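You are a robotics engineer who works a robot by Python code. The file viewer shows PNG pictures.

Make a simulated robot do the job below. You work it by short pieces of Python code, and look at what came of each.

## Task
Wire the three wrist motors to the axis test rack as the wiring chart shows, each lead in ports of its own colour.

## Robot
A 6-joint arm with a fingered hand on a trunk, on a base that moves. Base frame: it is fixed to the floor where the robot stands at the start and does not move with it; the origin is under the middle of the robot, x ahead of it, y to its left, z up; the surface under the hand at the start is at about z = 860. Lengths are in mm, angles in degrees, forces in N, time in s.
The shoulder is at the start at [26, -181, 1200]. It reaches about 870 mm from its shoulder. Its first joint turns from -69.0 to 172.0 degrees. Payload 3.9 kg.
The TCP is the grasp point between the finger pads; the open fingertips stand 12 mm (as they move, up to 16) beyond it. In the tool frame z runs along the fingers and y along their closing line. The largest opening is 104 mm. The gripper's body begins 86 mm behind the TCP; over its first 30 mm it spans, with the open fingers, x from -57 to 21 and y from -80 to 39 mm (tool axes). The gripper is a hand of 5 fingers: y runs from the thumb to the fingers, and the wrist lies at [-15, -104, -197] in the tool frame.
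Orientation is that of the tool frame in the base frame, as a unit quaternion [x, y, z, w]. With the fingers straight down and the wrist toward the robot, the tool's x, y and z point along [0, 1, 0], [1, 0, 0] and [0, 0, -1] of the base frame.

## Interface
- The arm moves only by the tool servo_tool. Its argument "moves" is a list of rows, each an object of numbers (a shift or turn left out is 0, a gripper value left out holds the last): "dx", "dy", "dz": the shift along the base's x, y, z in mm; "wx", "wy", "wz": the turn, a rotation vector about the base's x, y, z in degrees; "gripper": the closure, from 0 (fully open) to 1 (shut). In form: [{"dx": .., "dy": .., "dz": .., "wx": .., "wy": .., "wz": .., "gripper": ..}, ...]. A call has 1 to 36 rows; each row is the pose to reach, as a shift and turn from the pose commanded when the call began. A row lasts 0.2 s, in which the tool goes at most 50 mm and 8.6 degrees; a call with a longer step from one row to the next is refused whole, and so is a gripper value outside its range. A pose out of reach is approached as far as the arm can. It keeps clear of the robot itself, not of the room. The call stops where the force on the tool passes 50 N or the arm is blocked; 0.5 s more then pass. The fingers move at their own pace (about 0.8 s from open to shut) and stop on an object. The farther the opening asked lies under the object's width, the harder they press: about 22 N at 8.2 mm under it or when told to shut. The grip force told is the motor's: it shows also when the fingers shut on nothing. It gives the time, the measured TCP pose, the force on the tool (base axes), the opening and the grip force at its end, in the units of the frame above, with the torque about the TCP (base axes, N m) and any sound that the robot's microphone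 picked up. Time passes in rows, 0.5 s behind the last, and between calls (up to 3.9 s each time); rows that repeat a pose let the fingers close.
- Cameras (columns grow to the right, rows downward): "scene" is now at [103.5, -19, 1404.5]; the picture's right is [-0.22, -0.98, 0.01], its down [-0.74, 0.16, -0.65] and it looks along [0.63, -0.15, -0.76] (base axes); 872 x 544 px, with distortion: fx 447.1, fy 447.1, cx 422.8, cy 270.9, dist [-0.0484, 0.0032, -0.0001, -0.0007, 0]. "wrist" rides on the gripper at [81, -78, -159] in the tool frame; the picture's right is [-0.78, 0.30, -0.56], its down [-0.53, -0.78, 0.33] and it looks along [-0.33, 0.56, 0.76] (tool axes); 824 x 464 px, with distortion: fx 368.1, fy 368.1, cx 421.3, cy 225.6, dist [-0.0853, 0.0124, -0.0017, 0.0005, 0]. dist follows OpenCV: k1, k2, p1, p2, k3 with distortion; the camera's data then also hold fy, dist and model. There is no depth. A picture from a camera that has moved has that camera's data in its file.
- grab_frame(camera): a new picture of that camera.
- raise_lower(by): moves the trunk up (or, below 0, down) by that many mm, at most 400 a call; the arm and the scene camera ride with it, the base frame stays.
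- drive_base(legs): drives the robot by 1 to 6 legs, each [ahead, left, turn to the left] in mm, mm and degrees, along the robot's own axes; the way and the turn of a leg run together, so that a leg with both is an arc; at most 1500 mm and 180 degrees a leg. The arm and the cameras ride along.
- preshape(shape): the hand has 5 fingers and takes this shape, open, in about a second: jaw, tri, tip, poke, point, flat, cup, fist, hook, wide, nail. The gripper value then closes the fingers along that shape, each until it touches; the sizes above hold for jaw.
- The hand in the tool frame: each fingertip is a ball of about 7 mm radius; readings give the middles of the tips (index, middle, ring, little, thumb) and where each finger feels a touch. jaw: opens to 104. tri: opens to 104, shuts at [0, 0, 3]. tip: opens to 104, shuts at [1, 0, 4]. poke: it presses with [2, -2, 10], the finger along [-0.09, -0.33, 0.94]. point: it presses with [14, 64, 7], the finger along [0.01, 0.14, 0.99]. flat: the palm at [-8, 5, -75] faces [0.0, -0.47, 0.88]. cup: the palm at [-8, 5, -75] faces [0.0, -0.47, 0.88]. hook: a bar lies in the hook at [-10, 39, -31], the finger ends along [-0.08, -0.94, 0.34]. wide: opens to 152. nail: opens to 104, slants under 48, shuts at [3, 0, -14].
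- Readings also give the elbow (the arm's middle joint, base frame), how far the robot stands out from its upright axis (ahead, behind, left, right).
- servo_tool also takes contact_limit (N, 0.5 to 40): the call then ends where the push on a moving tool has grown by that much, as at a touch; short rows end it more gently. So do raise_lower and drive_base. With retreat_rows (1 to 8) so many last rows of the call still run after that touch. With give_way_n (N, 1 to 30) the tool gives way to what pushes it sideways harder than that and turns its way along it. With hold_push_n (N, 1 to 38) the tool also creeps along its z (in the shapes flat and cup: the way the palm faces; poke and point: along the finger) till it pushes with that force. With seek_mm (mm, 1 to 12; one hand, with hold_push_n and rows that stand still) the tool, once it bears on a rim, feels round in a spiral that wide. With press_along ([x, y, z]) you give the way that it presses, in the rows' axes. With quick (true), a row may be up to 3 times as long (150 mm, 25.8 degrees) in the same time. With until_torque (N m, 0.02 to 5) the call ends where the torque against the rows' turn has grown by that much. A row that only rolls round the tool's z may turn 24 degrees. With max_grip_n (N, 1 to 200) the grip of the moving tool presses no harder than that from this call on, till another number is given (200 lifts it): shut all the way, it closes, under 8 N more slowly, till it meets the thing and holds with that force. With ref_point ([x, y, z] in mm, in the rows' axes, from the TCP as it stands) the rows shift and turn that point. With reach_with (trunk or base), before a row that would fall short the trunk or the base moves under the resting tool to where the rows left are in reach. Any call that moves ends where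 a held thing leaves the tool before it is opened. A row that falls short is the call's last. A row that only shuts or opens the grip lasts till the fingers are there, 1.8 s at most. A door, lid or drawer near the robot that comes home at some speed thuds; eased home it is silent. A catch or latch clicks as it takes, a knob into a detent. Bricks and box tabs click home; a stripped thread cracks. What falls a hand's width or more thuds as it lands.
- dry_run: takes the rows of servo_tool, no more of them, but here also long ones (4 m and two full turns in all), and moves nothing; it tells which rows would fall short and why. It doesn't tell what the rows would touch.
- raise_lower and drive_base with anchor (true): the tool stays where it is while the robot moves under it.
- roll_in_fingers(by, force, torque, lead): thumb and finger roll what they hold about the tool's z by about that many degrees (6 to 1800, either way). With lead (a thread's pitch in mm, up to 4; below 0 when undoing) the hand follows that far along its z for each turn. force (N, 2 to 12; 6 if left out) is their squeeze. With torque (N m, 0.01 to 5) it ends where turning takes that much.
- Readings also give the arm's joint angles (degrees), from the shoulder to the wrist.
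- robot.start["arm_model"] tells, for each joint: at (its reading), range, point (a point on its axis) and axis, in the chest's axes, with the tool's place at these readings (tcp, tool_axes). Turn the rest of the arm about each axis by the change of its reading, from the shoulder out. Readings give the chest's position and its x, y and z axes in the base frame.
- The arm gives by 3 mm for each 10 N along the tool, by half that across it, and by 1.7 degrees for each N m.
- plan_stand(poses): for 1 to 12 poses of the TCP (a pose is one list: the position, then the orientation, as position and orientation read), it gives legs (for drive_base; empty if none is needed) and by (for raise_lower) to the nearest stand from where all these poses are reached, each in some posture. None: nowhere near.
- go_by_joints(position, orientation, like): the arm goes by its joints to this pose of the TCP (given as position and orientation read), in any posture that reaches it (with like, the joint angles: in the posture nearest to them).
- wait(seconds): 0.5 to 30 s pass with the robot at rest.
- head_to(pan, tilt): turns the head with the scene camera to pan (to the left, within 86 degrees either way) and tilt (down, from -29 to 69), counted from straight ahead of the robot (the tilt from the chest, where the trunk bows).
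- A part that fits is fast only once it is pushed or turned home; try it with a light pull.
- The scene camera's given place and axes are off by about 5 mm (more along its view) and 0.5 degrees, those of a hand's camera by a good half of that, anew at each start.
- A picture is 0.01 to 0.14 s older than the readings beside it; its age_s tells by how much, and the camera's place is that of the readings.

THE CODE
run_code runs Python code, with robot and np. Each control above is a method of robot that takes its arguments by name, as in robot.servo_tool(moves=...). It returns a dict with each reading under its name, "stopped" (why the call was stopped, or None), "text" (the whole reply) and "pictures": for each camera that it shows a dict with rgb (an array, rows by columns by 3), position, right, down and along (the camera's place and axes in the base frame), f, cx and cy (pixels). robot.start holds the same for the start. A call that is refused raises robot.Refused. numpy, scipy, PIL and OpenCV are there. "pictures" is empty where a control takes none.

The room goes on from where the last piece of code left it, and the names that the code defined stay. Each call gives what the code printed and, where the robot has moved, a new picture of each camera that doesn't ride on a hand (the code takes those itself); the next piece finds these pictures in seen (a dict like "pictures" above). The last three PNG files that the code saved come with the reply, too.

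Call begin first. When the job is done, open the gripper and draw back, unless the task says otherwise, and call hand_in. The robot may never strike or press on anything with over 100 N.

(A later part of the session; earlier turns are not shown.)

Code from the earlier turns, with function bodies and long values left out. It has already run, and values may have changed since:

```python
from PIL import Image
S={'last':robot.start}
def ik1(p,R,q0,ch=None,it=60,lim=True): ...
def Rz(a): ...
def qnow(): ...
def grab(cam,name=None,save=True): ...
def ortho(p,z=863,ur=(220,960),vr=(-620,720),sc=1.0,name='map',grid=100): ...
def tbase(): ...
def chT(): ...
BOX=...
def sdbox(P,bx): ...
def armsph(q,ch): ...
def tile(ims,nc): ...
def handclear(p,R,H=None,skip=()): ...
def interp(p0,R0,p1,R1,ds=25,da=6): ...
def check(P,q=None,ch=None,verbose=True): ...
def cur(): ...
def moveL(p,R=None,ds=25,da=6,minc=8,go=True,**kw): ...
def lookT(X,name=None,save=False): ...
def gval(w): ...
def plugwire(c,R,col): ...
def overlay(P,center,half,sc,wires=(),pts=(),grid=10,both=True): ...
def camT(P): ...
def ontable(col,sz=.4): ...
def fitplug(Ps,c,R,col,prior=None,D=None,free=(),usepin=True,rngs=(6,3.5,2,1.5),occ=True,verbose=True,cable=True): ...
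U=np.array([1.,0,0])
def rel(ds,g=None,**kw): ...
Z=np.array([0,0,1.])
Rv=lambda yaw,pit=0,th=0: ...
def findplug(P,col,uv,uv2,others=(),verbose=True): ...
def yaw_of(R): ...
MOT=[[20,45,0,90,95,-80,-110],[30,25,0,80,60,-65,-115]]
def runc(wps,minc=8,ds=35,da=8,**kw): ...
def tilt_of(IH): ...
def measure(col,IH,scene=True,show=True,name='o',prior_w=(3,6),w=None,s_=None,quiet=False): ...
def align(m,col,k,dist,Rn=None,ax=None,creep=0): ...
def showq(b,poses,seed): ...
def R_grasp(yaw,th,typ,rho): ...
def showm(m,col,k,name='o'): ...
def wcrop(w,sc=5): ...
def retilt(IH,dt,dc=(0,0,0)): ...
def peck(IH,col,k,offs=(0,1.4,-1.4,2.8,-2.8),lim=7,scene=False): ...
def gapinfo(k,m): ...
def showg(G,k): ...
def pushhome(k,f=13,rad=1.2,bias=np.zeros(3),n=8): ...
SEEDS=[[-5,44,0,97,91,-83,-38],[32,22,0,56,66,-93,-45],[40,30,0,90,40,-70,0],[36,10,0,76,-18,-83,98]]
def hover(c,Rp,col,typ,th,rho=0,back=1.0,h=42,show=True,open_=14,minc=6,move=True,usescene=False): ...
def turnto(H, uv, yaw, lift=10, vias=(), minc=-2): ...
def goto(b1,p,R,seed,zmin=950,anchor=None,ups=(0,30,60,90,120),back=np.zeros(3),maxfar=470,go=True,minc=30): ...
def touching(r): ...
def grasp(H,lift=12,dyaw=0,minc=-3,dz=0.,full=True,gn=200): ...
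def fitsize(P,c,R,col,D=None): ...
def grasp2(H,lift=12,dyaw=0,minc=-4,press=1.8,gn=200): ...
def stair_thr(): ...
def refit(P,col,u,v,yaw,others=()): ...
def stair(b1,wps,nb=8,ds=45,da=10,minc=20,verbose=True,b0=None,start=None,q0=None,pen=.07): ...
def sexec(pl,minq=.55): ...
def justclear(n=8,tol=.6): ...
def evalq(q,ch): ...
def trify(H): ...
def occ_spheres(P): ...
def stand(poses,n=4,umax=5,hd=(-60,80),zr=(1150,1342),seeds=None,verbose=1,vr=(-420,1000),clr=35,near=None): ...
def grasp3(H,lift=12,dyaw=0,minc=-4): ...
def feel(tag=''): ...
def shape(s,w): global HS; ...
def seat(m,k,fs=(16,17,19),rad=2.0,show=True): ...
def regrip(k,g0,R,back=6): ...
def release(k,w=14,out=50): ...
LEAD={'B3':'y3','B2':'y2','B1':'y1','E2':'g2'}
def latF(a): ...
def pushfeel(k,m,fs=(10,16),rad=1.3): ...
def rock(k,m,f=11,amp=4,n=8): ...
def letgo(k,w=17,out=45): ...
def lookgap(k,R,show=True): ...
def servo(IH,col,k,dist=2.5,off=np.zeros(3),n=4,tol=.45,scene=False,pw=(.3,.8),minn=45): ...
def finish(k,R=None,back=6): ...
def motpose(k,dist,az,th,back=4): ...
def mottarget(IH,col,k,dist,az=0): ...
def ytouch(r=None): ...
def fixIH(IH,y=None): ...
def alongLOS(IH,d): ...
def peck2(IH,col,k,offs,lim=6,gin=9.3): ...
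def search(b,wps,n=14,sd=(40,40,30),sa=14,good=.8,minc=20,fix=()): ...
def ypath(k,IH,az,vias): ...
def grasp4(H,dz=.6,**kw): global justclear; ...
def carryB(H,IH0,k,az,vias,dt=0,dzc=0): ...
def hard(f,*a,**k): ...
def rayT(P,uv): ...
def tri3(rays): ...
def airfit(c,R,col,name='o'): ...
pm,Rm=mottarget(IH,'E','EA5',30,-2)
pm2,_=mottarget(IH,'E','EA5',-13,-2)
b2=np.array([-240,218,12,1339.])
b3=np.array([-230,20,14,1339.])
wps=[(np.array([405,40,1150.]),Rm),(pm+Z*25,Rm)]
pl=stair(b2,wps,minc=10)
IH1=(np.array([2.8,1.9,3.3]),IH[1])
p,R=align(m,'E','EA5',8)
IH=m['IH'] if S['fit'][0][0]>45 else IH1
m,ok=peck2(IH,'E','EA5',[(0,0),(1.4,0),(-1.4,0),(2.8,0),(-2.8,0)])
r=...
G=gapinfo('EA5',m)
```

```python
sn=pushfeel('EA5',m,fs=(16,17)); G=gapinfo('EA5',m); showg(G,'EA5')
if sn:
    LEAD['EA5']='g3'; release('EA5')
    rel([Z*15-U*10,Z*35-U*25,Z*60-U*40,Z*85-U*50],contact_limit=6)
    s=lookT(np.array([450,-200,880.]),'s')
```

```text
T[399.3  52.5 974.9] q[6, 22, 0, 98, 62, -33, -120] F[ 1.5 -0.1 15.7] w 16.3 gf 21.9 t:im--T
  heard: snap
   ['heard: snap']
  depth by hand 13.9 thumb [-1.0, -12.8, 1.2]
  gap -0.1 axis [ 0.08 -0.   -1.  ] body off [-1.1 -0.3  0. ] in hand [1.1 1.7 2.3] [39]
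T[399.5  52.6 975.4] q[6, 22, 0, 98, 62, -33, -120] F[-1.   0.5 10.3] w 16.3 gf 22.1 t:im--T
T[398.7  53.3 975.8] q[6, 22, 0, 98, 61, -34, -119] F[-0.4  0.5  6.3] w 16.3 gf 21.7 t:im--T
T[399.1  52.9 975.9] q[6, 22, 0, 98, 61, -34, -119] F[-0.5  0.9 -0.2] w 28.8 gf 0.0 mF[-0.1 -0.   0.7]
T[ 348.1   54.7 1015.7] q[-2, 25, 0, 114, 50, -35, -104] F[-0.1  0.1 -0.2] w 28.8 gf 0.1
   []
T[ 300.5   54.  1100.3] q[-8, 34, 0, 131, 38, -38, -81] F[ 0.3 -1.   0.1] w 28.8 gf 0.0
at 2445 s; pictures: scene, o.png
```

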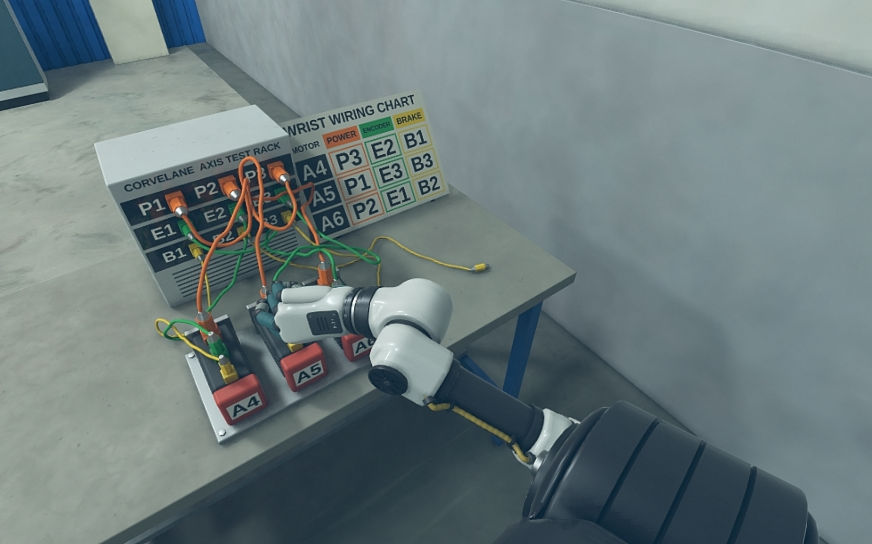

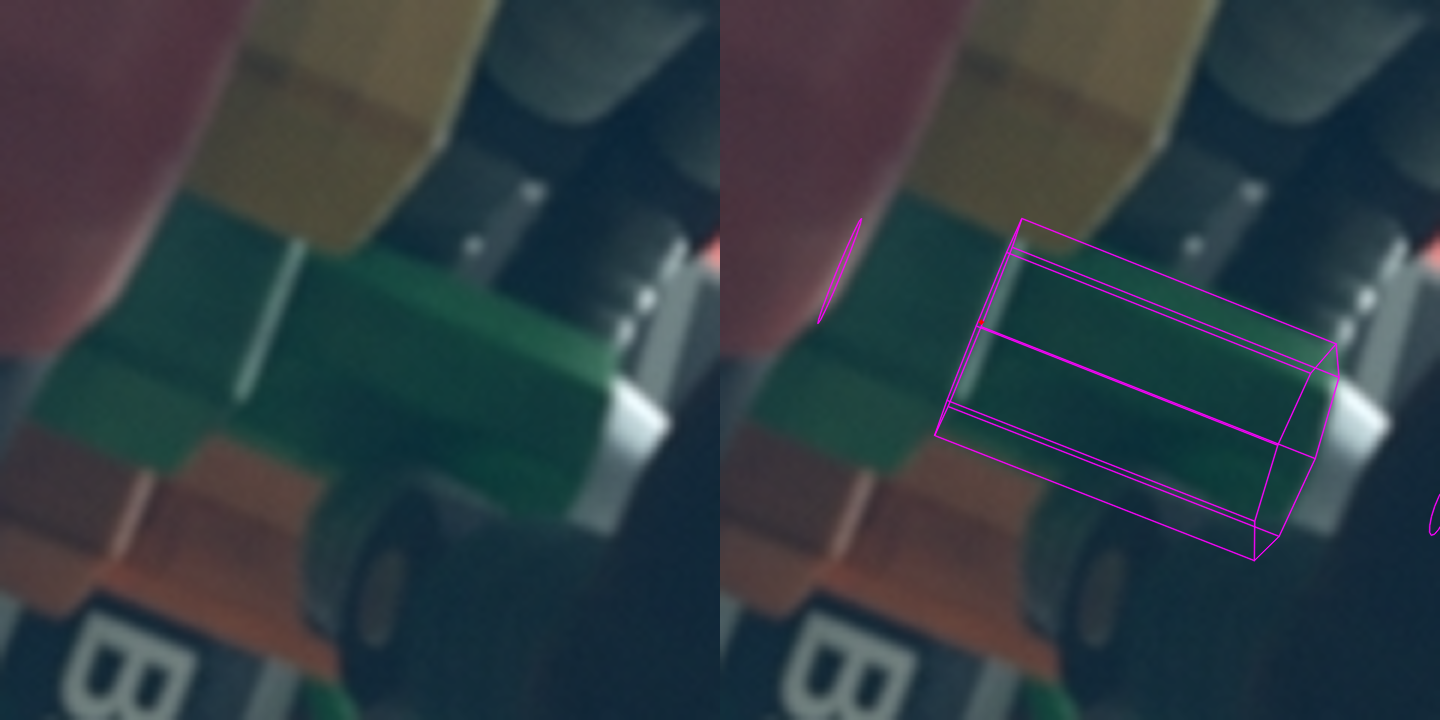

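```python
BOX['EA5cord']=([395,-60,995],[470,60,1065]); BOX['A6cords']=([430,-220,900],[640,-60,1070])
ODD=[9,15,0,88,-44,-38,-20]
for k,uv in (('BA6',(320,-260)),('BA5',(310,-280))):
  for yaw in (175,200):
    Rg=R_grasp(yaw,22,'P',0); pg=np.r_[uv,873.]
    pm,Rm=motpose(k,20,5,22,back=1.5); pm2,_=motpose(k,-13,5,22,back=1.5)
    print(k,yaw,handclear(pg,Rg,skip=('table',)),handclear(pm2,Rm,skip=(k[1:]+'ports',)))
    b,qs,cost=stand([(pg,Rg),(pg+Z*60,Rg),(pm,Rm),(pm2,Rm)],n=3,zr=1339,seeds=[SEEDS[0],MOT[0],ODD],vr=(-700,1000),hd=(-60,90))
```

```text
BA6 175 (31.2, 'A6cords', 27) (15.8, 'A6body', 0)
  cost 1.0 base [-241. -480.   69. 1339.]
       [3, 50, 0, 78, 87, -62, -29] m 53 cl 72 sc 291 sv 0.25 det -0.8
       [-1, 60, 0, 87, 93, -60, -21] m 55 cl 72 sc 313 sv 0.22 det -0.6
       [17, 8, 0, 82, -34, -35, -33] m 23 cl 109 sc 112 sv 0.24 det -0.7
       [16, 8, 0, 76, -40, -30, -25] m 22 cl 83 sc 108 sv 0.19 det -0.6
BA6 200 (27.4, 'A6cords', 31) (15.8, 'A6body', 0)
  cost 0.8 base [-175. -554.   78. 1339.]
       [8, 48, 0, 75, 88, -75, -42] m 40 cl 35 sc 285 sv 0.25 det -0.9
       [4, 56, 0, 85, 95, -73, -34] m 42 cl 35 sc 305 sv 0.23 det -0.7
       [18, 6, 0, 79, -46, -40, -21] m 21 cl 109 sc 113 sv 0.25 det -0.9
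       [18, 7, 0, 73, -52, -36, -13] m 21 cl 83 sc 109 sv 0.22 det -0.8
BA5 175 (52.1, 'A6cords', 27) (15.8, 'A5body', 0)
  cost 2.5 base [-303. -258.   54. 1339.]
       [8, 55, 0, 60, 99, -78, -57] m 37 cl 81 sc 331 sv 0.17 det -0.7
       [0, 66, 0, 71, 109, -74, -50] m 41 cl 94 sc 352 sv 0.17 det -0.6
       [18, 6, 0, 85, -12, -32, -59] m 20 cl 106 sc 110 sv 0.27 det -0.7
       [18, 5, 0, 79, -15, -26, -56] m 19 cl 79 sc 105 sv 0.21 det -0.6
BA5 200 (43.3, 'A6cords', 31) (15.8, 'A5body', 0)
  cost 2.5 base [-262. -336.   63. 1339.]
       [4, 56, 0, 66, 100, -85, -65] m 30 cl 35 sc 327 sv 0.19 det -0.8
       [-4, 67, 0, 76, 111, -81, -59] m 34 cl 57 sc 349 sv 0.17 det -0.6
       [18, 6, 0, 82, -28, -33, -41] m 20 cl 106 sc 111 sv 0.23 det -0.7
       [18, 6, 0, 75, -34, -27, -34] m 20 cl 79 sc 107 sv 0.18 det -0.6
at 2445 s; pictures: none, as the robot has not moved
```

```python
RN=R_grasp(315,-15,'N',0); pn=np.array([340,-178,873.])
b,qs,cost=stand([(pn,RN),(pn+Z*70,RN),(np.array([330,-280,880.]),Rz(-125)@RN)],n=3,zr=1339,near=[-255,-80,17],vr=(-700,1000)); print(handclear(pn,RN,skip=('table',)))
wps=[(np.array([290,-80,1100.]),Rv(165,0,15-55)),(np.array([290,-220,1040.]),Rv(140,0,10)),(np.array([310,-230,970.]),RN)]
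pl=search(b,wps,minc=25,n=8); shape('tip',30); sexec(pl)
s=lookT(np.array([500,-200,880.]),'s'); ortho(s,866,(280,720),(-480,40),2.2,'map'); w0=grab('wrist','w')
```

```text
cost 0.3 base [-255.  -57.   18. 1339.]
       [25, 22, 0, 72, 52, -75, -31] m 40 cl 59 sc 200 sv 0.31 det -1.2
       [26, 25, 0, 83, 53, -82, -22] m 33 cl 59 sc 210 sv 0.36 det -1.2
       [18, 6, 0, 76, -32, -85, 101] m 21 cl 59 sc 110 sv 0.43 det -1.5
(16.5, 'A6cords', 27)
  search 5 tries 2 s [[332.0, -65.0, 1070.0], [250.0, -207.0, 1053.0], [310.0, -230.0, 970.0]]
  stair quality 0.95 hand 47 [('a', 1), ('b', [-242.0, 147.0, 14.0]), ('a', 15), ('b', [-255.0, -57.0, 18.0]), ('a', 3)] qend [ 18.  37.   0.  94.  65. -81. -17.]
T[ 300.5   53.9 1100.1] q[-9, 34, 0, 131, 38, -38, -81] F[ 0.1  0.  -0.2] w 28.1 gf 0.1 mF[-0.1 -0.1  0.2]
T[ 307.9   29.2 1095.2] q[-8, 50, 0, 128, 52, -37, -78] F[-1.1  0.3 -0.1] w 29.2 gf 0.1
T[ 263.6 -212.9 1033.2] q[4, 70, 0, 71, 134, -71, -55] F[-0.4 -0.8  0.8] w 29.2 gf 0.1
T[ 311.  -228.4  967.9] q[18, 36, 0, 94, 63, -82, -16] F[-0.5 -0.1  0.2] w 29.2 gf 0.0
at 2465 s; pictures: scene, map.png, w.png
```

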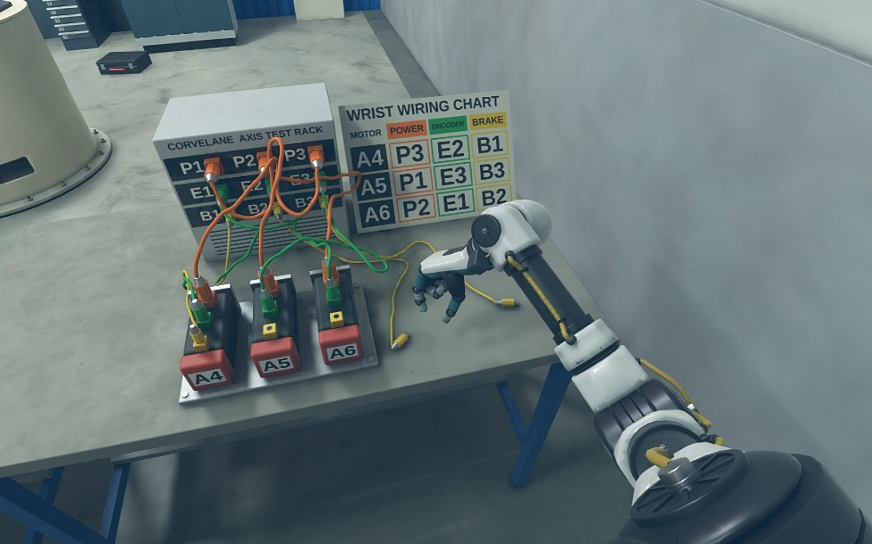

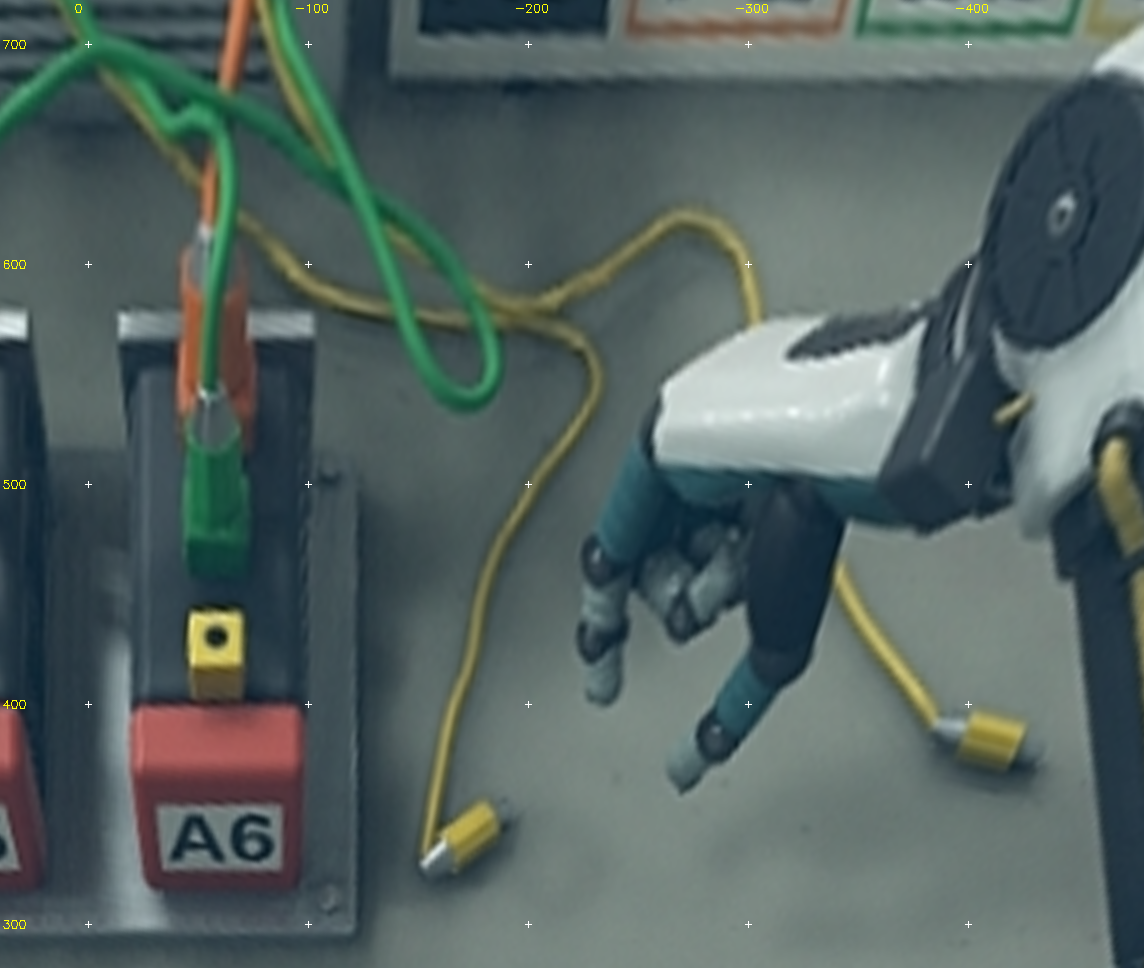

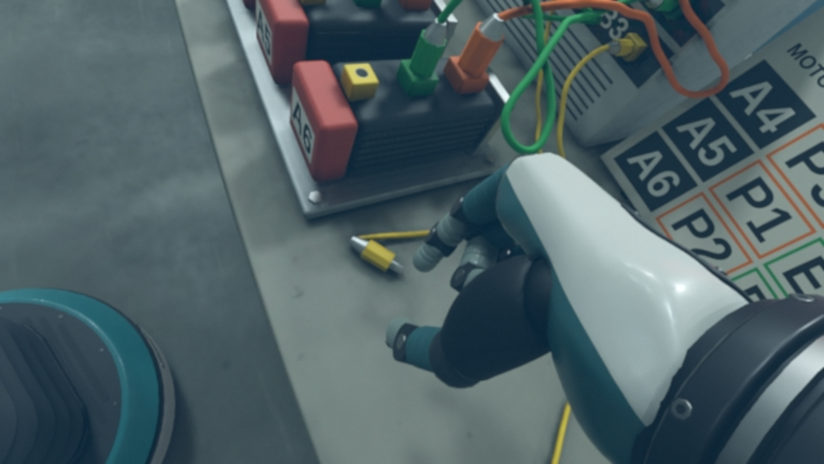

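```python
cy,Ry2=findplug(w0,'B',(378,256),(402,269))
H=hover(cy,Rz(-18)@Ry2,'B','N',-15,back=-2.5,open_=12)
w0=camT(grab('wrist','w',False)); c3,R3,_=fitplug([w0],H['c'],Ry2,'B',ontable('B',.03),cable=False); H['c']=c3; H['R']=R3
Image.fromarray(tile(overlay(w0,c3,60,5,plugwire(c3,R3,'B'),grid=0),2)).save('o1.png')
```

```text
fit B [ 339.7 -172.3  867.9] axis [ 0.6 -0.8  0. ] yaw 307.2 n [100] mad 0.17 sd [0.18 0.15 0.41 0.62 0.58]
check ok True {'m': 35.97, 'cl': 104.52, 'sc': 143.44, 'sv': 0.36} hand (42.6, 'table', 0) jump 7 qend [ 13.  19.   0.  96.  32. -71.   5.]
T[ 320.6 -170.6  913. ] q[13, 19, 0, 97, 32, -71, 6] F[-0.4 -0.5  0.5] w 24.2 gf 0.0 mF[ 0.2 -0.1 -0.1]
  fit B [ 340.  -172.6  868.1] axis [ 0.6  -0.8   0.02] yaw 306.9 n [113] mad 0.25 sd [0.06 0.07 0.03 0.53 0.36]
  cam-cmd [-0.7  1.5 -0.8] shift [ 0.3 -0.3  0. ]
  fit B [ 339.9 -172.6  868.1] axis [ 0.6  -0.8   0.01] yaw 307.0 n [115] mad 0.26 sd [0.06 0.07 0.03 0.53 0.35]
at 2468 s; pictures: scene, o.png, o1.png
```

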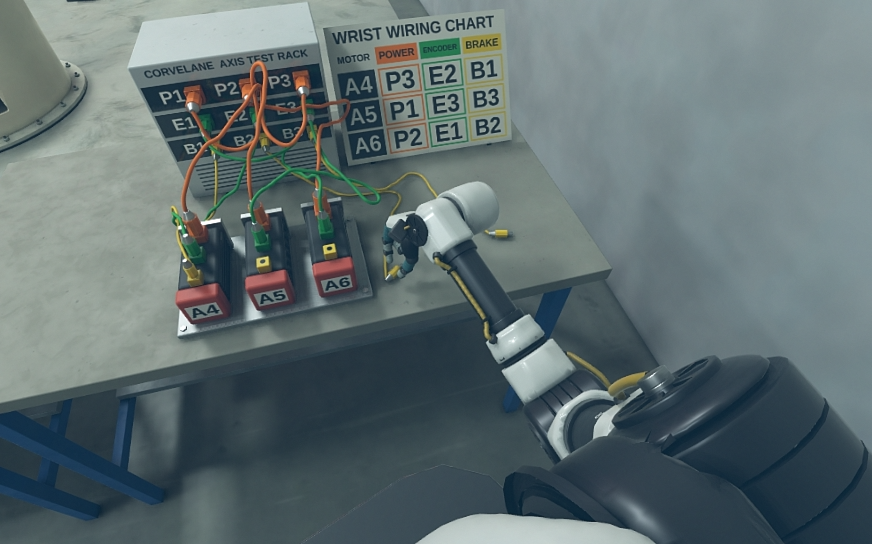

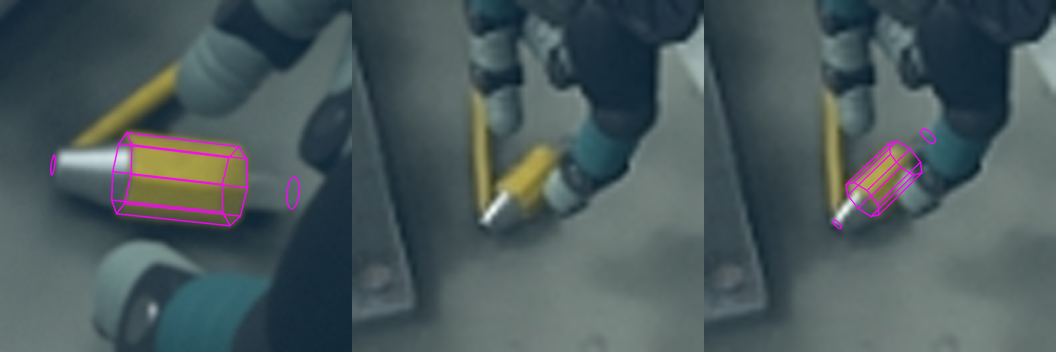

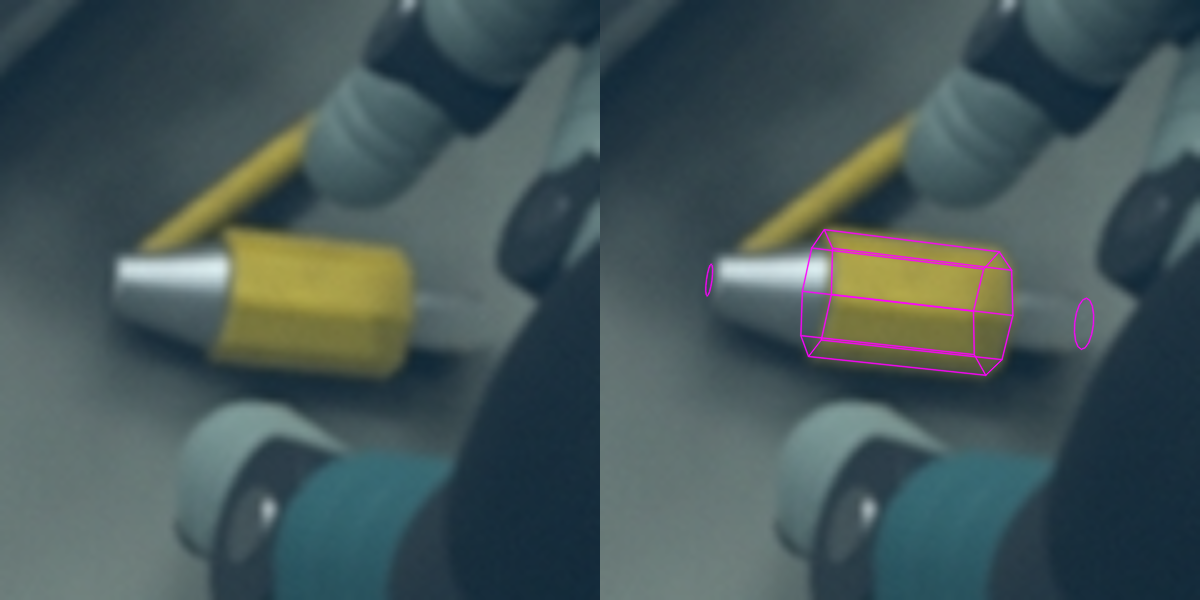

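```python
IH0=grasp3(H,lift=6,dyaw=-18); print(H['held'],H['ok'])
if H['held']:
    H['R']=Rz(yaw_of(H['R'])-15)
    hard(turnto,H,(298,-250),183,lift=6,vias=[((315,-215),240,7)],minc=0)
    r=rel([-Z*z for z in np.linspace(2,6.5,5)],contact_limit=2.)
    rel([Z*0]*3,g=gval(15+8)); rel([Z*0]*2,g=gval(15+15)); d=-cur()[1][:,2]; rel([d*5,d*15,d*30,d*55])
w0=grab('wrist','w'); s=lookT(np.array([450,-250,880.]),'s')
```

```text
check ok True {'m': 37.27, 'cl': 85.42, 'sc': 148.94, 'sv': 0.41} hand (8.4, 'table', 0) jump 5 qend [ 17.  18.   0.  85.  32. -65.   0.]
T[ 341.8 -174.7  879.1] q[16, 18, 0, 86, 32, -66, 0] F[-0.4  0.2 -0.4] w 24.2 gf 0.0
T[ 342.7 -175.6  871.6] q[16, 18, 0, 85, 32, -65, 0] F[-0.2 -0.4  0.1] w 24.7 gf 0.1
  STOPPED: stopped in row 7: the force on the tool changed by as much as was asked; the commanded pos
    None
  clear at 871.5 (touch 873.5)
T[ 342.4 -174.3  871.3] q[16, 18, 0, 85, 32, -65, 0] F[ 0.2 -0.5 -0.1] w 10.5 gf 21.6 t:i---T mF[-0.2  0.2  0.2]
T[ 342.9 -176.4  879.3] q[16, 18, 0, 86, 32, -66, 0] F[-0.4  0.2  0. ] w 10.5 gf 21.8 t:i---T mF[ 0.2 -0.2 -0.3]
  IH [ 2.4 -0.3  3.6] touch widths [14.3 17.  16.1 16.6] [[-0.1, 8.3, 3.0], None, None, None, [1.6, -8.3, 2.6]]
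True True
check ok True {'m': 9.42, 'cl': 63.85, 'sc': 57.3, 'sv': 0.43} hand (8.4, 'table', 0) jump 8 qend [ 17.  -0.   0.  78. -40. -93. 110.]
T[ 292.7 -249.5  878.8] q[16, 0, 0, 79, -40, -93, 110] F[ 0.3  0.  -0.5] w 10.4 gf 22.1 t:i---T
T[ 292.9 -251.5  873.1] q[16, 0, 0, 78, -40, -92, 110] F[-0.1 -0.4  0. ] w 10.4 gf 22.2 t:i---T
T[ 293.1 -251.5  873.5] q[16, 0, 0, 78, -40, -92, 110] F[0.4 0.4 0.8] w 20.5 gf 0.0 mF[ 0.  -0.2 -0. ]
T[ 293.1 -251.5  873.5] q[16, 0, 0, 78, -40, -92, 110] F[-0.4  0.2 -0.1] w 25.1 gf 0.0 mF[-0.   0.2 -0. ]
T[ 277.7 -251.2  927.4] q[16, -1, 0, 89, -42, -100, 103] F[0.1 0.4 0.1] w 25.1 gf 0.0
at 2490 s; pictures: scene, w.png
```

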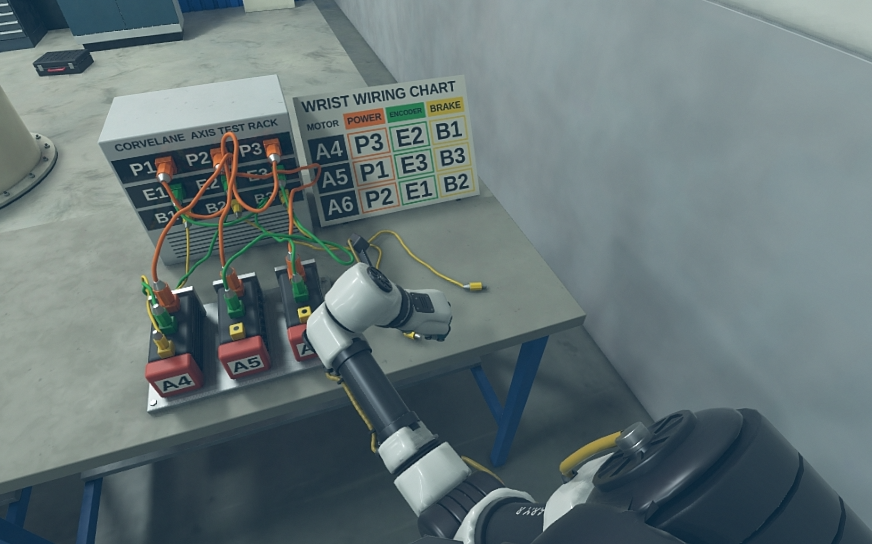

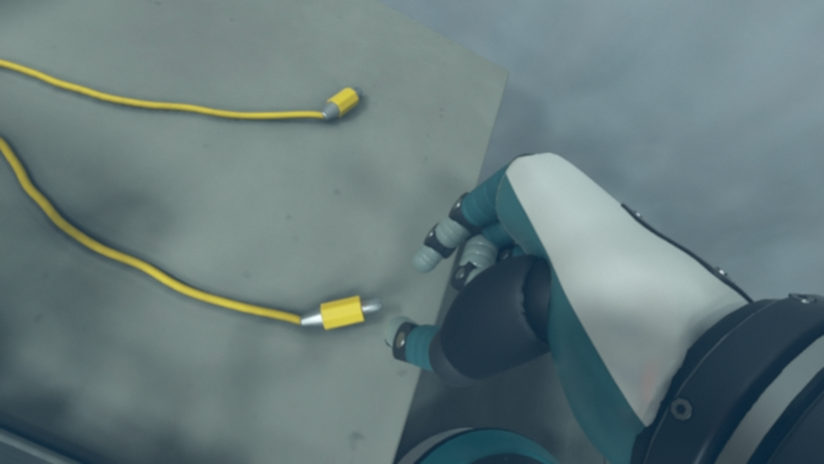

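```python
cy,Ry2=findplug(w0,'B',(341,313),(381,304))
for dy,az in ((0,5),(-12,5),(-12,15)):
    Rg=R_grasp(yaw_of(Ry2)+dy,22,'P',0); pg=np.r_[cy[:2],873.]
    pm,Rm=motpose('BA6',20,az,22,back=1.5); pm2,_=motpose('BA6',-13,az,22,back=1.5)
    print(dy,az,handclear(pg,Rg,skip=('table',)),handclear(pm2,Rm,skip=('A6ports',)))
    b,qs,cost=stand([(pg,Rg),(pg+Z*60,Rg),(pm,Rm),(pm2,Rm)],n=3,zr=1339,seeds=[SEEDS[0],MOT[0],ODD],vr=(-700,1000),hd=(-60,90))
```

```text
fit B [ 307.5 -242.7  869.2] axis [-0.81 -0.55  0.22] yaw 214.4 n [131] mad 0.11 sd [0.09 0.18 0.62 1.09 0.36]
0 5 (11.6, 'A6cords', 40) (23.6, 'A6body', 0)
  cost 15.9 base [-160. -546.   84. 1339.]
       [3, 52, 0, 77, 95, -77, -51] m 38 cl 0 sc 300 sv 0.23 det -0.8
       [-2, 62, 0, 86, 104, -74, -44] m 41 cl 1 sc 322 sv 0.20 det -0.6
       [12, 12, 0, 87, -44, -46, -17] m 27 cl 109 sc 110 sv 0.29 det -0.9
       [11, 12, 0, 81, -49, -42, -10] m 26 cl 82 sc 106 sv 0.26 det -0.9
-12 5 (30.1, 'A6cords', 40) (23.6, 'A6body', 0)
  cost 1.5 base [-151. -575.   81. 1339.]
       [7, 46, 0, 79, 86, -73, -38] m 42 cl 22 sc 274 sv 0.26 det -0.9
       [4, 54, 0, 88, 91, -72, -30] m 43 cl 22 sc 294 sv 0.25 det -0.7
       [19, 6, 0, 78, -49, -43, -18] m 21 cl 109 sc 114 sv 0.26 det -0.9
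       [18, 7, 0, 72, -55, -38, -10] m 21 cl 82 sc 110 sv 0.23 det -0.9
-12 15 (30.1, 'A6cords', 40) (23.6, 'A6body', 0)
  cost 1.7 base [-136. -592.   84. 1339.]
       [4, 48, 0, 81, 87, -70, -36] m 45 cl 22 sc 277 sv 0.27 det -0.8
       [1, 57, 0, 91, 93, -68, -28] m 47 cl 22 sc 299 sv 0.24 det -0.7
       [15, 10, 0, 84, -37, -38, -27] m 25 cl 108 sc 113 sv 0.25 det -0.8
       [14, 10, 0, 78, -43, -33, -19] m 25 cl 81 sc 109 sv 0.21 det -0.7
at 2490 s; pictures: none, as the robot has not moved
```

```python
b=np.array([-160,-560,79,1339.]); Rg=R_grasp(205,28,'P',0); pg=np.r_[cy[:2],873.]
hard(showq,b,[(pg,Rg)],[7,46,0,79,86,-73,-38])
wps=[(np.array([300,-300,970.]),Rv(50,0,10)),(np.array([300,-320,980.]),Rv(110,0,10)),(np.array([300,-320,980.]),Rv(165,0,15)),(pg+np.array([-5,-30,75]),Rg)]
pl=search(b,wps,minc=15,n=10,sd=(30,30,15),sa=8)
```

```text
True [ 16.  43.   0.  67.  86. -84. -45.] {'m': 30.86, 'cl': -3.78, 'sc': 276.94, 'sv': 0.23, 'det': -0.95}
  search 1 tries 1 s [[300.0, -300.0, 970.0], [300.0, -320.0, 980.0], [300.0, -320.0, 980.0], [303.0, -273.0, 948.0]]
  stair quality 0.90 hand 39 [('a', 18), ('b', [-232.0, -182.0, 33.0]), ('a', 2), ('b', [-208.0, -308.0, 48.0]), ('a', 2), ('b', [-160.0, -560.0, 79.0]), ('a', 1)] qend [  3.  58.   0.  87. 102. -77. -34.]
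at 2490 s; pictures: none, as the robot has not moved
```

```python
BOX['A6cords']=([430,-195,900],[640,-60,1070])
sexec(pl)
H=hover(cy,Rz(-8)@Ry2,'B','P',27,back=1.5,open_=14)
w0=camT(grab('wrist','w')); s=camT(grab('scene','s',False))
c3,R3,_=fitplug([w0,s],H['c'],Ry2,'B',lambda cc,RR:np.r_[(cc-H['c'])/5,(RR[:,0]-Ry2[:,0])*57/20],cable=False)
Image.fromarray(tile(overlay(w0,c3,50,4,plugwire(c3,R3,'B'),grid=0)+overlay(s,c3,25,8,plugwire(c3,R3,'B'),grid=0),4)).save('o.png')
```

```text
T[ 299.9 -317.8  978.9] q[31, 42, 0, 71, 77, -102, -55] F[ 0.3 -0.3  0. ] w 25.1 gf 0.0
T[ 302.1 -299.8  968.3] q[15, 50, 0, 88, 90, -97, -45] F[-0.4  0.2 -0.1] w 25.1 gf 0.0
T[ 301.8 -280.6  955. ] q[10, 49, 0, 91, 93, -97, -42] F[0.7 0.5 0.5] w 25.1 gf 0.1
T[ 301.2 -271.5  947. ] q[3, 59, 0, 88, 102, -77, -33] F[-0.3  0.5  0.6] w 25.1 gf 0.1
check ok True {'m': 30.75, 'cl': 39.62, 'sc': 295.39, 'sv': 0.24} hand (31.3, 'A6cords', 31) jump 6 qend [ 12.  49.   0.  75.  92. -84. -41.]
T[ 319.5 -257.2  911.5] q[12, 50, 0, 76, 92, -84, -40] F[-0.1 -0.5 -0.9] w 25.1 gf 0.0 mF[ 0.3  0.1 -0.5]
  fit B [ 307.  -239.2  868.1] axis [-0.84 -0.51  0.2 ] yaw 211.1 n [108] mad 0.25 sd [0.08 0.06 0.03 0.73 0.41]
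  cam-cmd [ 0.8  1.1 -0.4] shift [-0.5  3.5  0. ]
  fit B [ 307.1 -240.2  870.4] axis [-0.82 -0.52  0.25] yaw 212.5 n [105, 29] mad 0.22 sd [0.09 0.17 0.42 0.6  0.37]
at 2514 s; pictures: scene, w.png, o.png
```

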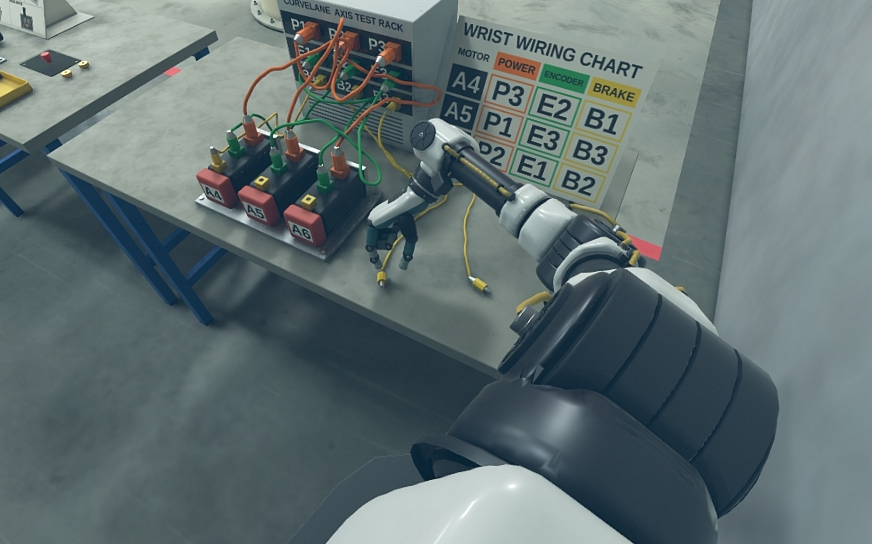

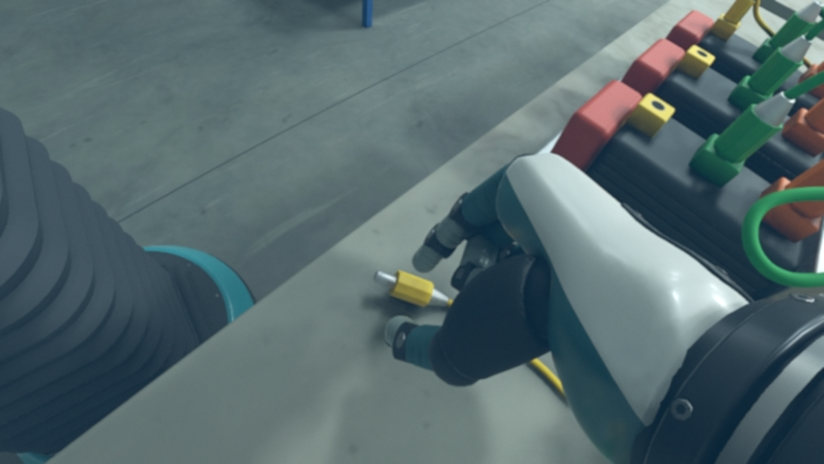

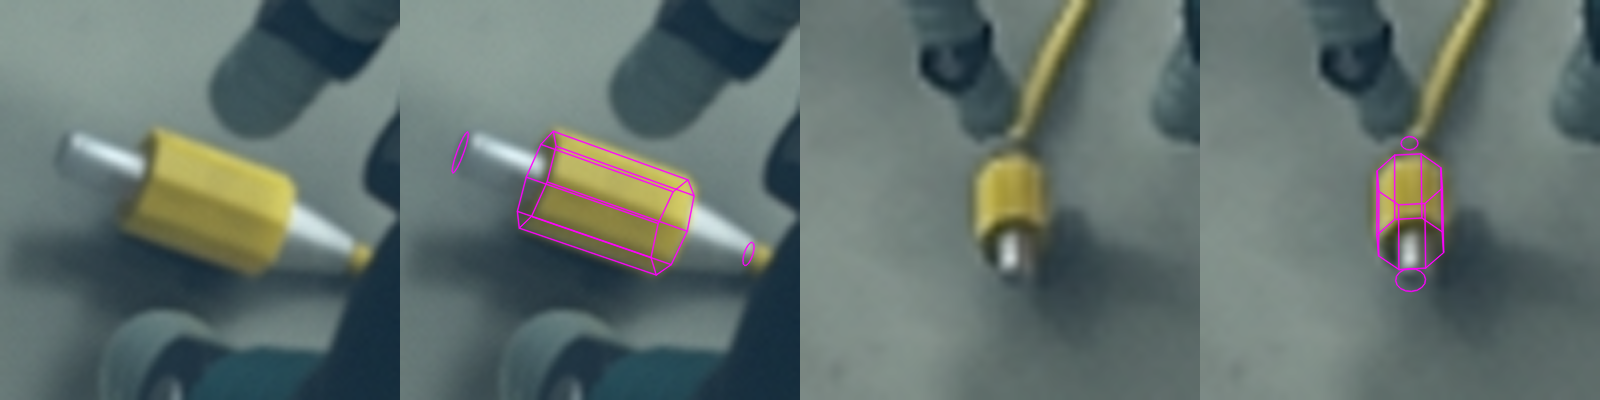

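```python
H['c']=c3.copy(); H['R']=Rz(212); H['th']=31; dy=-6
Rg=R_grasp(212+dy,31,'P',0); IHg=(np.array([1.5,-.3,3.5]),Rg.T@Rz(212+dy)); IHg=retilt(IHg,-14); print(tilt_of(IHg))
hard(showq,tbase(),[(np.r_[c3[:2],873.5],Rg)],qnow())
vias=[(np.array([298,-235,945.]),Rv(203,0,18)),(np.array([305,-150,1020.]),Rv(192,0,-30))]
for az in (0,8):
    W=ypath('BA6',IHg,az,vias); P=[]; p0,R0=np.r_[c3[:2],885.],Rg
    for p,R in W: P+=interp(p0,R0,p,R,45,8.4); p0,R0=p,R
    ok,wv,hc,q,j=check(P); print(len(P),[handclear(*x)[:2] for x in P[::3]])
    pm2,Rm2=mottarget(IHg,'B','BA6',-13,az); showq(tbase(),[(pm2,Rm2)],q); print(handclear(pm2,Rm2,skip=('A6ports',)))
```

```text
17.0
   True [ 21.  42.   0.  59.  85. -89. -48.] {'m': 26.27, 'cl': 4.69, 'sc': 283.33, 'sv': 0.19, 'det': -0.89}
check ok True {'m': 18.26, 'cl': 33.07, 'sc': 102.4, 'sv': 0.24} hand (32.7, 'A6ports', 0) jump 15 qend [ 20.   5.   0.  71. -64. -42.  -7.]
15 [(38.2, 'A6cords'), (68.8, 'EA6cord'), (66.1, 'EA6cord'), (58.8, 'A6ports'), (41.7, 'EA6plug')]
   True [ 19.   6.   0.  67. -68. -39.   0.] {'m': 20.96, 'cl': 78.92, 'sc': 109.4, 'sv': 0.23, 'det': -0.96}
(22.7, 'A6body', 2)
check ok True {'m': 20.16, 'cl': 33.07, 'sc': 100.1, 'sv': 0.21} hand (32.4, 'EA6plug', 7) jump 14 qend [ 16.   7.   0.  77. -55. -35. -15.]
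15 [(38.2, 'A6cords'), (68.8, 'EA6cord'), (66.1, 'EA6cord'), (59.3, 'A6ports'), (42.8, 'EA6cord')]
   True [ 15.   8.   0.  72. -60. -32.  -7.] {'m': 22.57, 'cl': 76.8, 'sc': 103.28, 'sv': 0.19, 'det': -0.74}
(22.7, 'A6body', 2)
at 2514 s; pictures: none, as the robot has not moved
```

```python
def whichcl(p,R,q0=None):
    q,ok=ik1(np.array(p,float),R,qnow() if q0 is None else np.array(q0,float),chT()); P,r,_=armsph(q,chT())
    c=sorted((round(float((sdbox(P[:-2],bx)-r[:-2]).min()),1),k,np.round(P[:-2][(sdbox(P[:-2],bx)-r[:-2]).argmin()]).tolist()) for k,bx in BOX.items()); print(c[:4])
whichcl(np.r_[c3[:2],873.5],Rg)
```

```text
[(6.1, 'A6cords', [420.0, -262.0, 1080.0]), (90.9, 'EA6cord', [420.0, -262.0, 1080.0]), (105.1, 'Pcords', [420.0, -262.0, 1080.0]), (112.8, 'table', [456.0, -284.0, 1035.0])]
at 2514 s; pictures: none, as the robot has not moved
```

```python
sv=BOX.pop('A6cords')
IH0=grasp4(H,dz=.8,lift=12,dyaw=dy); print(H['held'],H['ok'])
if H['ok']: m=carryB(H,IH0,'BA6',0,vias,-14,-2.2)
BOX['A6cords']=sv
```

```text
check ok True {'m': 26.02, 'cl': 82.29, 'sc': 281.38, 'sv': 0.2} hand (8.8, 'table', 0) jump 5 qend [ 21.  42.   0.  61.  85. -89. -46.]
T[ 310.1 -238.4  878.3] q[20, 42, 0, 62, 85, -89, -46] F[-0.2  0.5  1.2] w 25.1 gf 0.0
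T[ 311.  -239.3  872.6] q[20, 41, 0, 61, 85, -88, -47] F[-0.   0.5  0.5] w 29.1 gf 0.2
  STOPPED: stopped in row 7: the force on the tool changed by as much as was asked; the commanded pos
    None
  clear at 872.9 (touch 872.7)
   z 874.4
T[ 310.  -238.5  874.3] q[20, 41, 0, 61, 85, -88, -46] F[ 0.  -0.3  0.2] w 8.6 gf 21.8 t:i---T mF[ 0.1  0.1 -0.1]
T[ 310.  -237.9  887.6] q[20, 43, 0, 64, 86, -89, -44] F[ 0.1 -0.4  0.2] w 8.7 gf 22.3 t:i---T mF[-0.1  0.2 -0.2]
  IH [-0.1 -0.3  6.6] touch widths [15.  16.7 15.1 15.9] [[0.8, 8.0, 3.5], None, None, None, [0.1, -7.9, 3.0]]
True True
  pnp holes 2 edges 64 [ 0.  -0.6  0.7] sd [0.42 0.32 0.55]
  in hand c [2.  0.  5.4] tilt 22.0 skew -1.6 | tip [ 283.6 -252.8  886.6] axis [-0.88 -0.46  0.15] | true-cmd [-0.2 -1.8 -1.1] [122]
check ok True {'m': 19.29, 'cl': 105.4, 'sc': 106.41, 'sv': 0.24} hand (33.5, 'A6ports', 7) jump 16 qend [ 20.   5.   0.  74. -56. -43. -10.]
T[344.8 -64.2 999.1] q[19, 5, 0, 75, -56, -43, -10] F[-0.1  0.6 -0.2] w 8.8 gf 14.0 t:i---T
T[345.  -64.  999.1] q[19, 5, 0, 75, -56, -43, -11] F[ 0.1 -0.8 -0.2] w 8.3 gf 22.3 t:i---T mF[-0.1  0.2 -0.3]
  pnp holes 0 edges 113 [-0.6  0.3 -0.4] sd [0.3  0.27 0.34]
  in hand c [1.7 1.  4.7] tilt 22.2 skew -5.3 | tip [348.2 -64.8 970. ] axis [ 0.   -0.07 -1.  ] | true-cmd [-0.3 -2.4 -2.2] [85]
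[[0.6, 9.3, 4.1], None, None, None, [-0.2, -6.6, 2.4]]
at 2530 s; pictures: scene, o1.png, o.png, w.png
```

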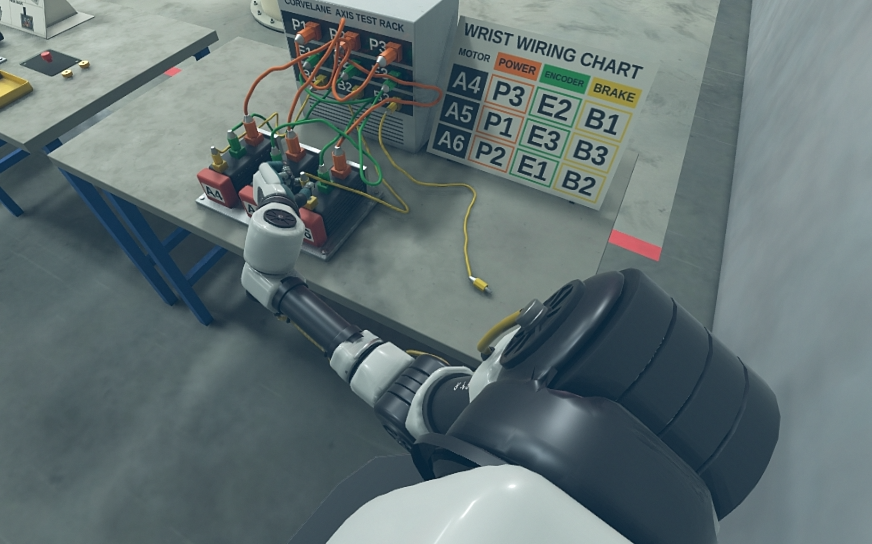

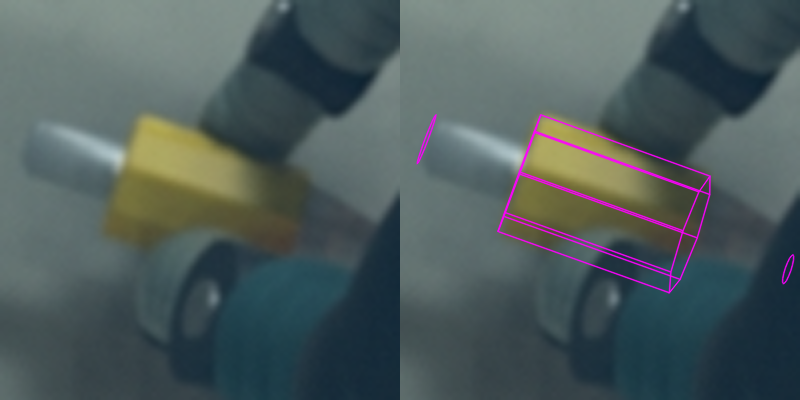

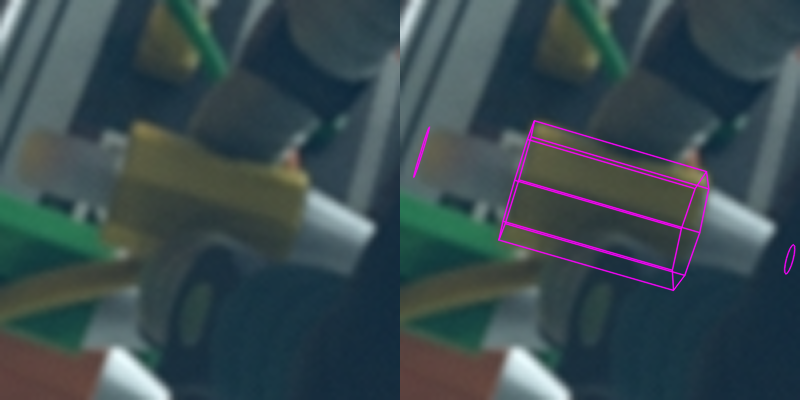

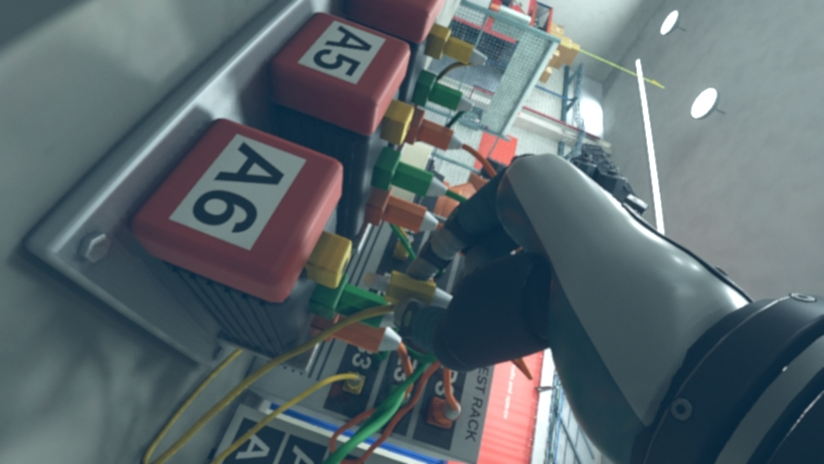

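```python
m=measure('B',m['IH'],scene=False,prior_w=(.3,4),show=False)
p,R=align(m,'B','BA6',4); moveL(p,R,minc=0,ds=20,da=8,settle=1)
m=measure('B',m['IH'],scene=False,prior_w=(.3,3),show=False); IH=m['IH']
m,ok=peck(IH,'B','BA6',offs=(0,-1.4,1.4,2.8)); print(ok)
if ok:
    r=pushhome('BA6',10,1.5); G=gapinfo('BA6',m); showg(G,'BA6')
else: showm(m,'B','BA6')
```

```text
pnp holes 0 edges 103 [-0.8  0.4 -0.3] sd [0.3  0.28 0.34]
  in hand c [1.7 0.9 4.7] tilt 22.2 skew -5.1 | tip [348.2 -64.8 969.8] axis [ 0.   -0.07 -1.  ] | true-cmd [-0.2 -2.3 -2.3] [84]
check ok True {'m': 20.39, 'cl': 95.64, 'sc': 111.04, 'sv': 0.24} hand (23.9, 'A6ports', 7) jump 9 qend [ 19.   6.   0.  72. -61. -40.  -1.]
T[345.4 -61.6 990.6] q[18, 6, 0, 73, -61, -40, -2] F[ 0.2  0.4 -0.2] w 8.3 gf 22.1 t:i---T
  pnp holes 0 edges 102 [-0.5  0.7 -1.7] sd [0.28 0.29 0.36]
  in hand c [1.8 0.8 4.3] tilt 23.1 skew -5.0 | tip [349.4 -61.8 961.1] axis [ 0.01  0.   -1.  ] | true-cmd [ 0.3 -2.4 -2.9] [107]
   err [ 0.4 -0.2  1. ] axis [ 0.01  0.   -1.  ] [106] dv 0.1
T[345.2 -63.3 982.5] q[18, 6, 0, 72, -62, -39, 0] F[-0.6 -0.8  4.1] w 8.3 gf 21.9 t:i---T
  tip-port [-0.4 -0.8 -3.9]
  PECK 0 depth 3.9 []
True
T[344.3 -62.7 976.9] q[18, 6, 0, 70, -64, -38, 3] F[-1.8 -0.4  9.3] w 8.3 gf 21.9 t:i---T
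   []
  gap 4.4 axis [ 0.02  0.01 -1.  ] body off [-1.4 -0.4  0. ] in hand [1.  1.  4.2] [62]
at 2535 s; pictures: scene, o.png
```

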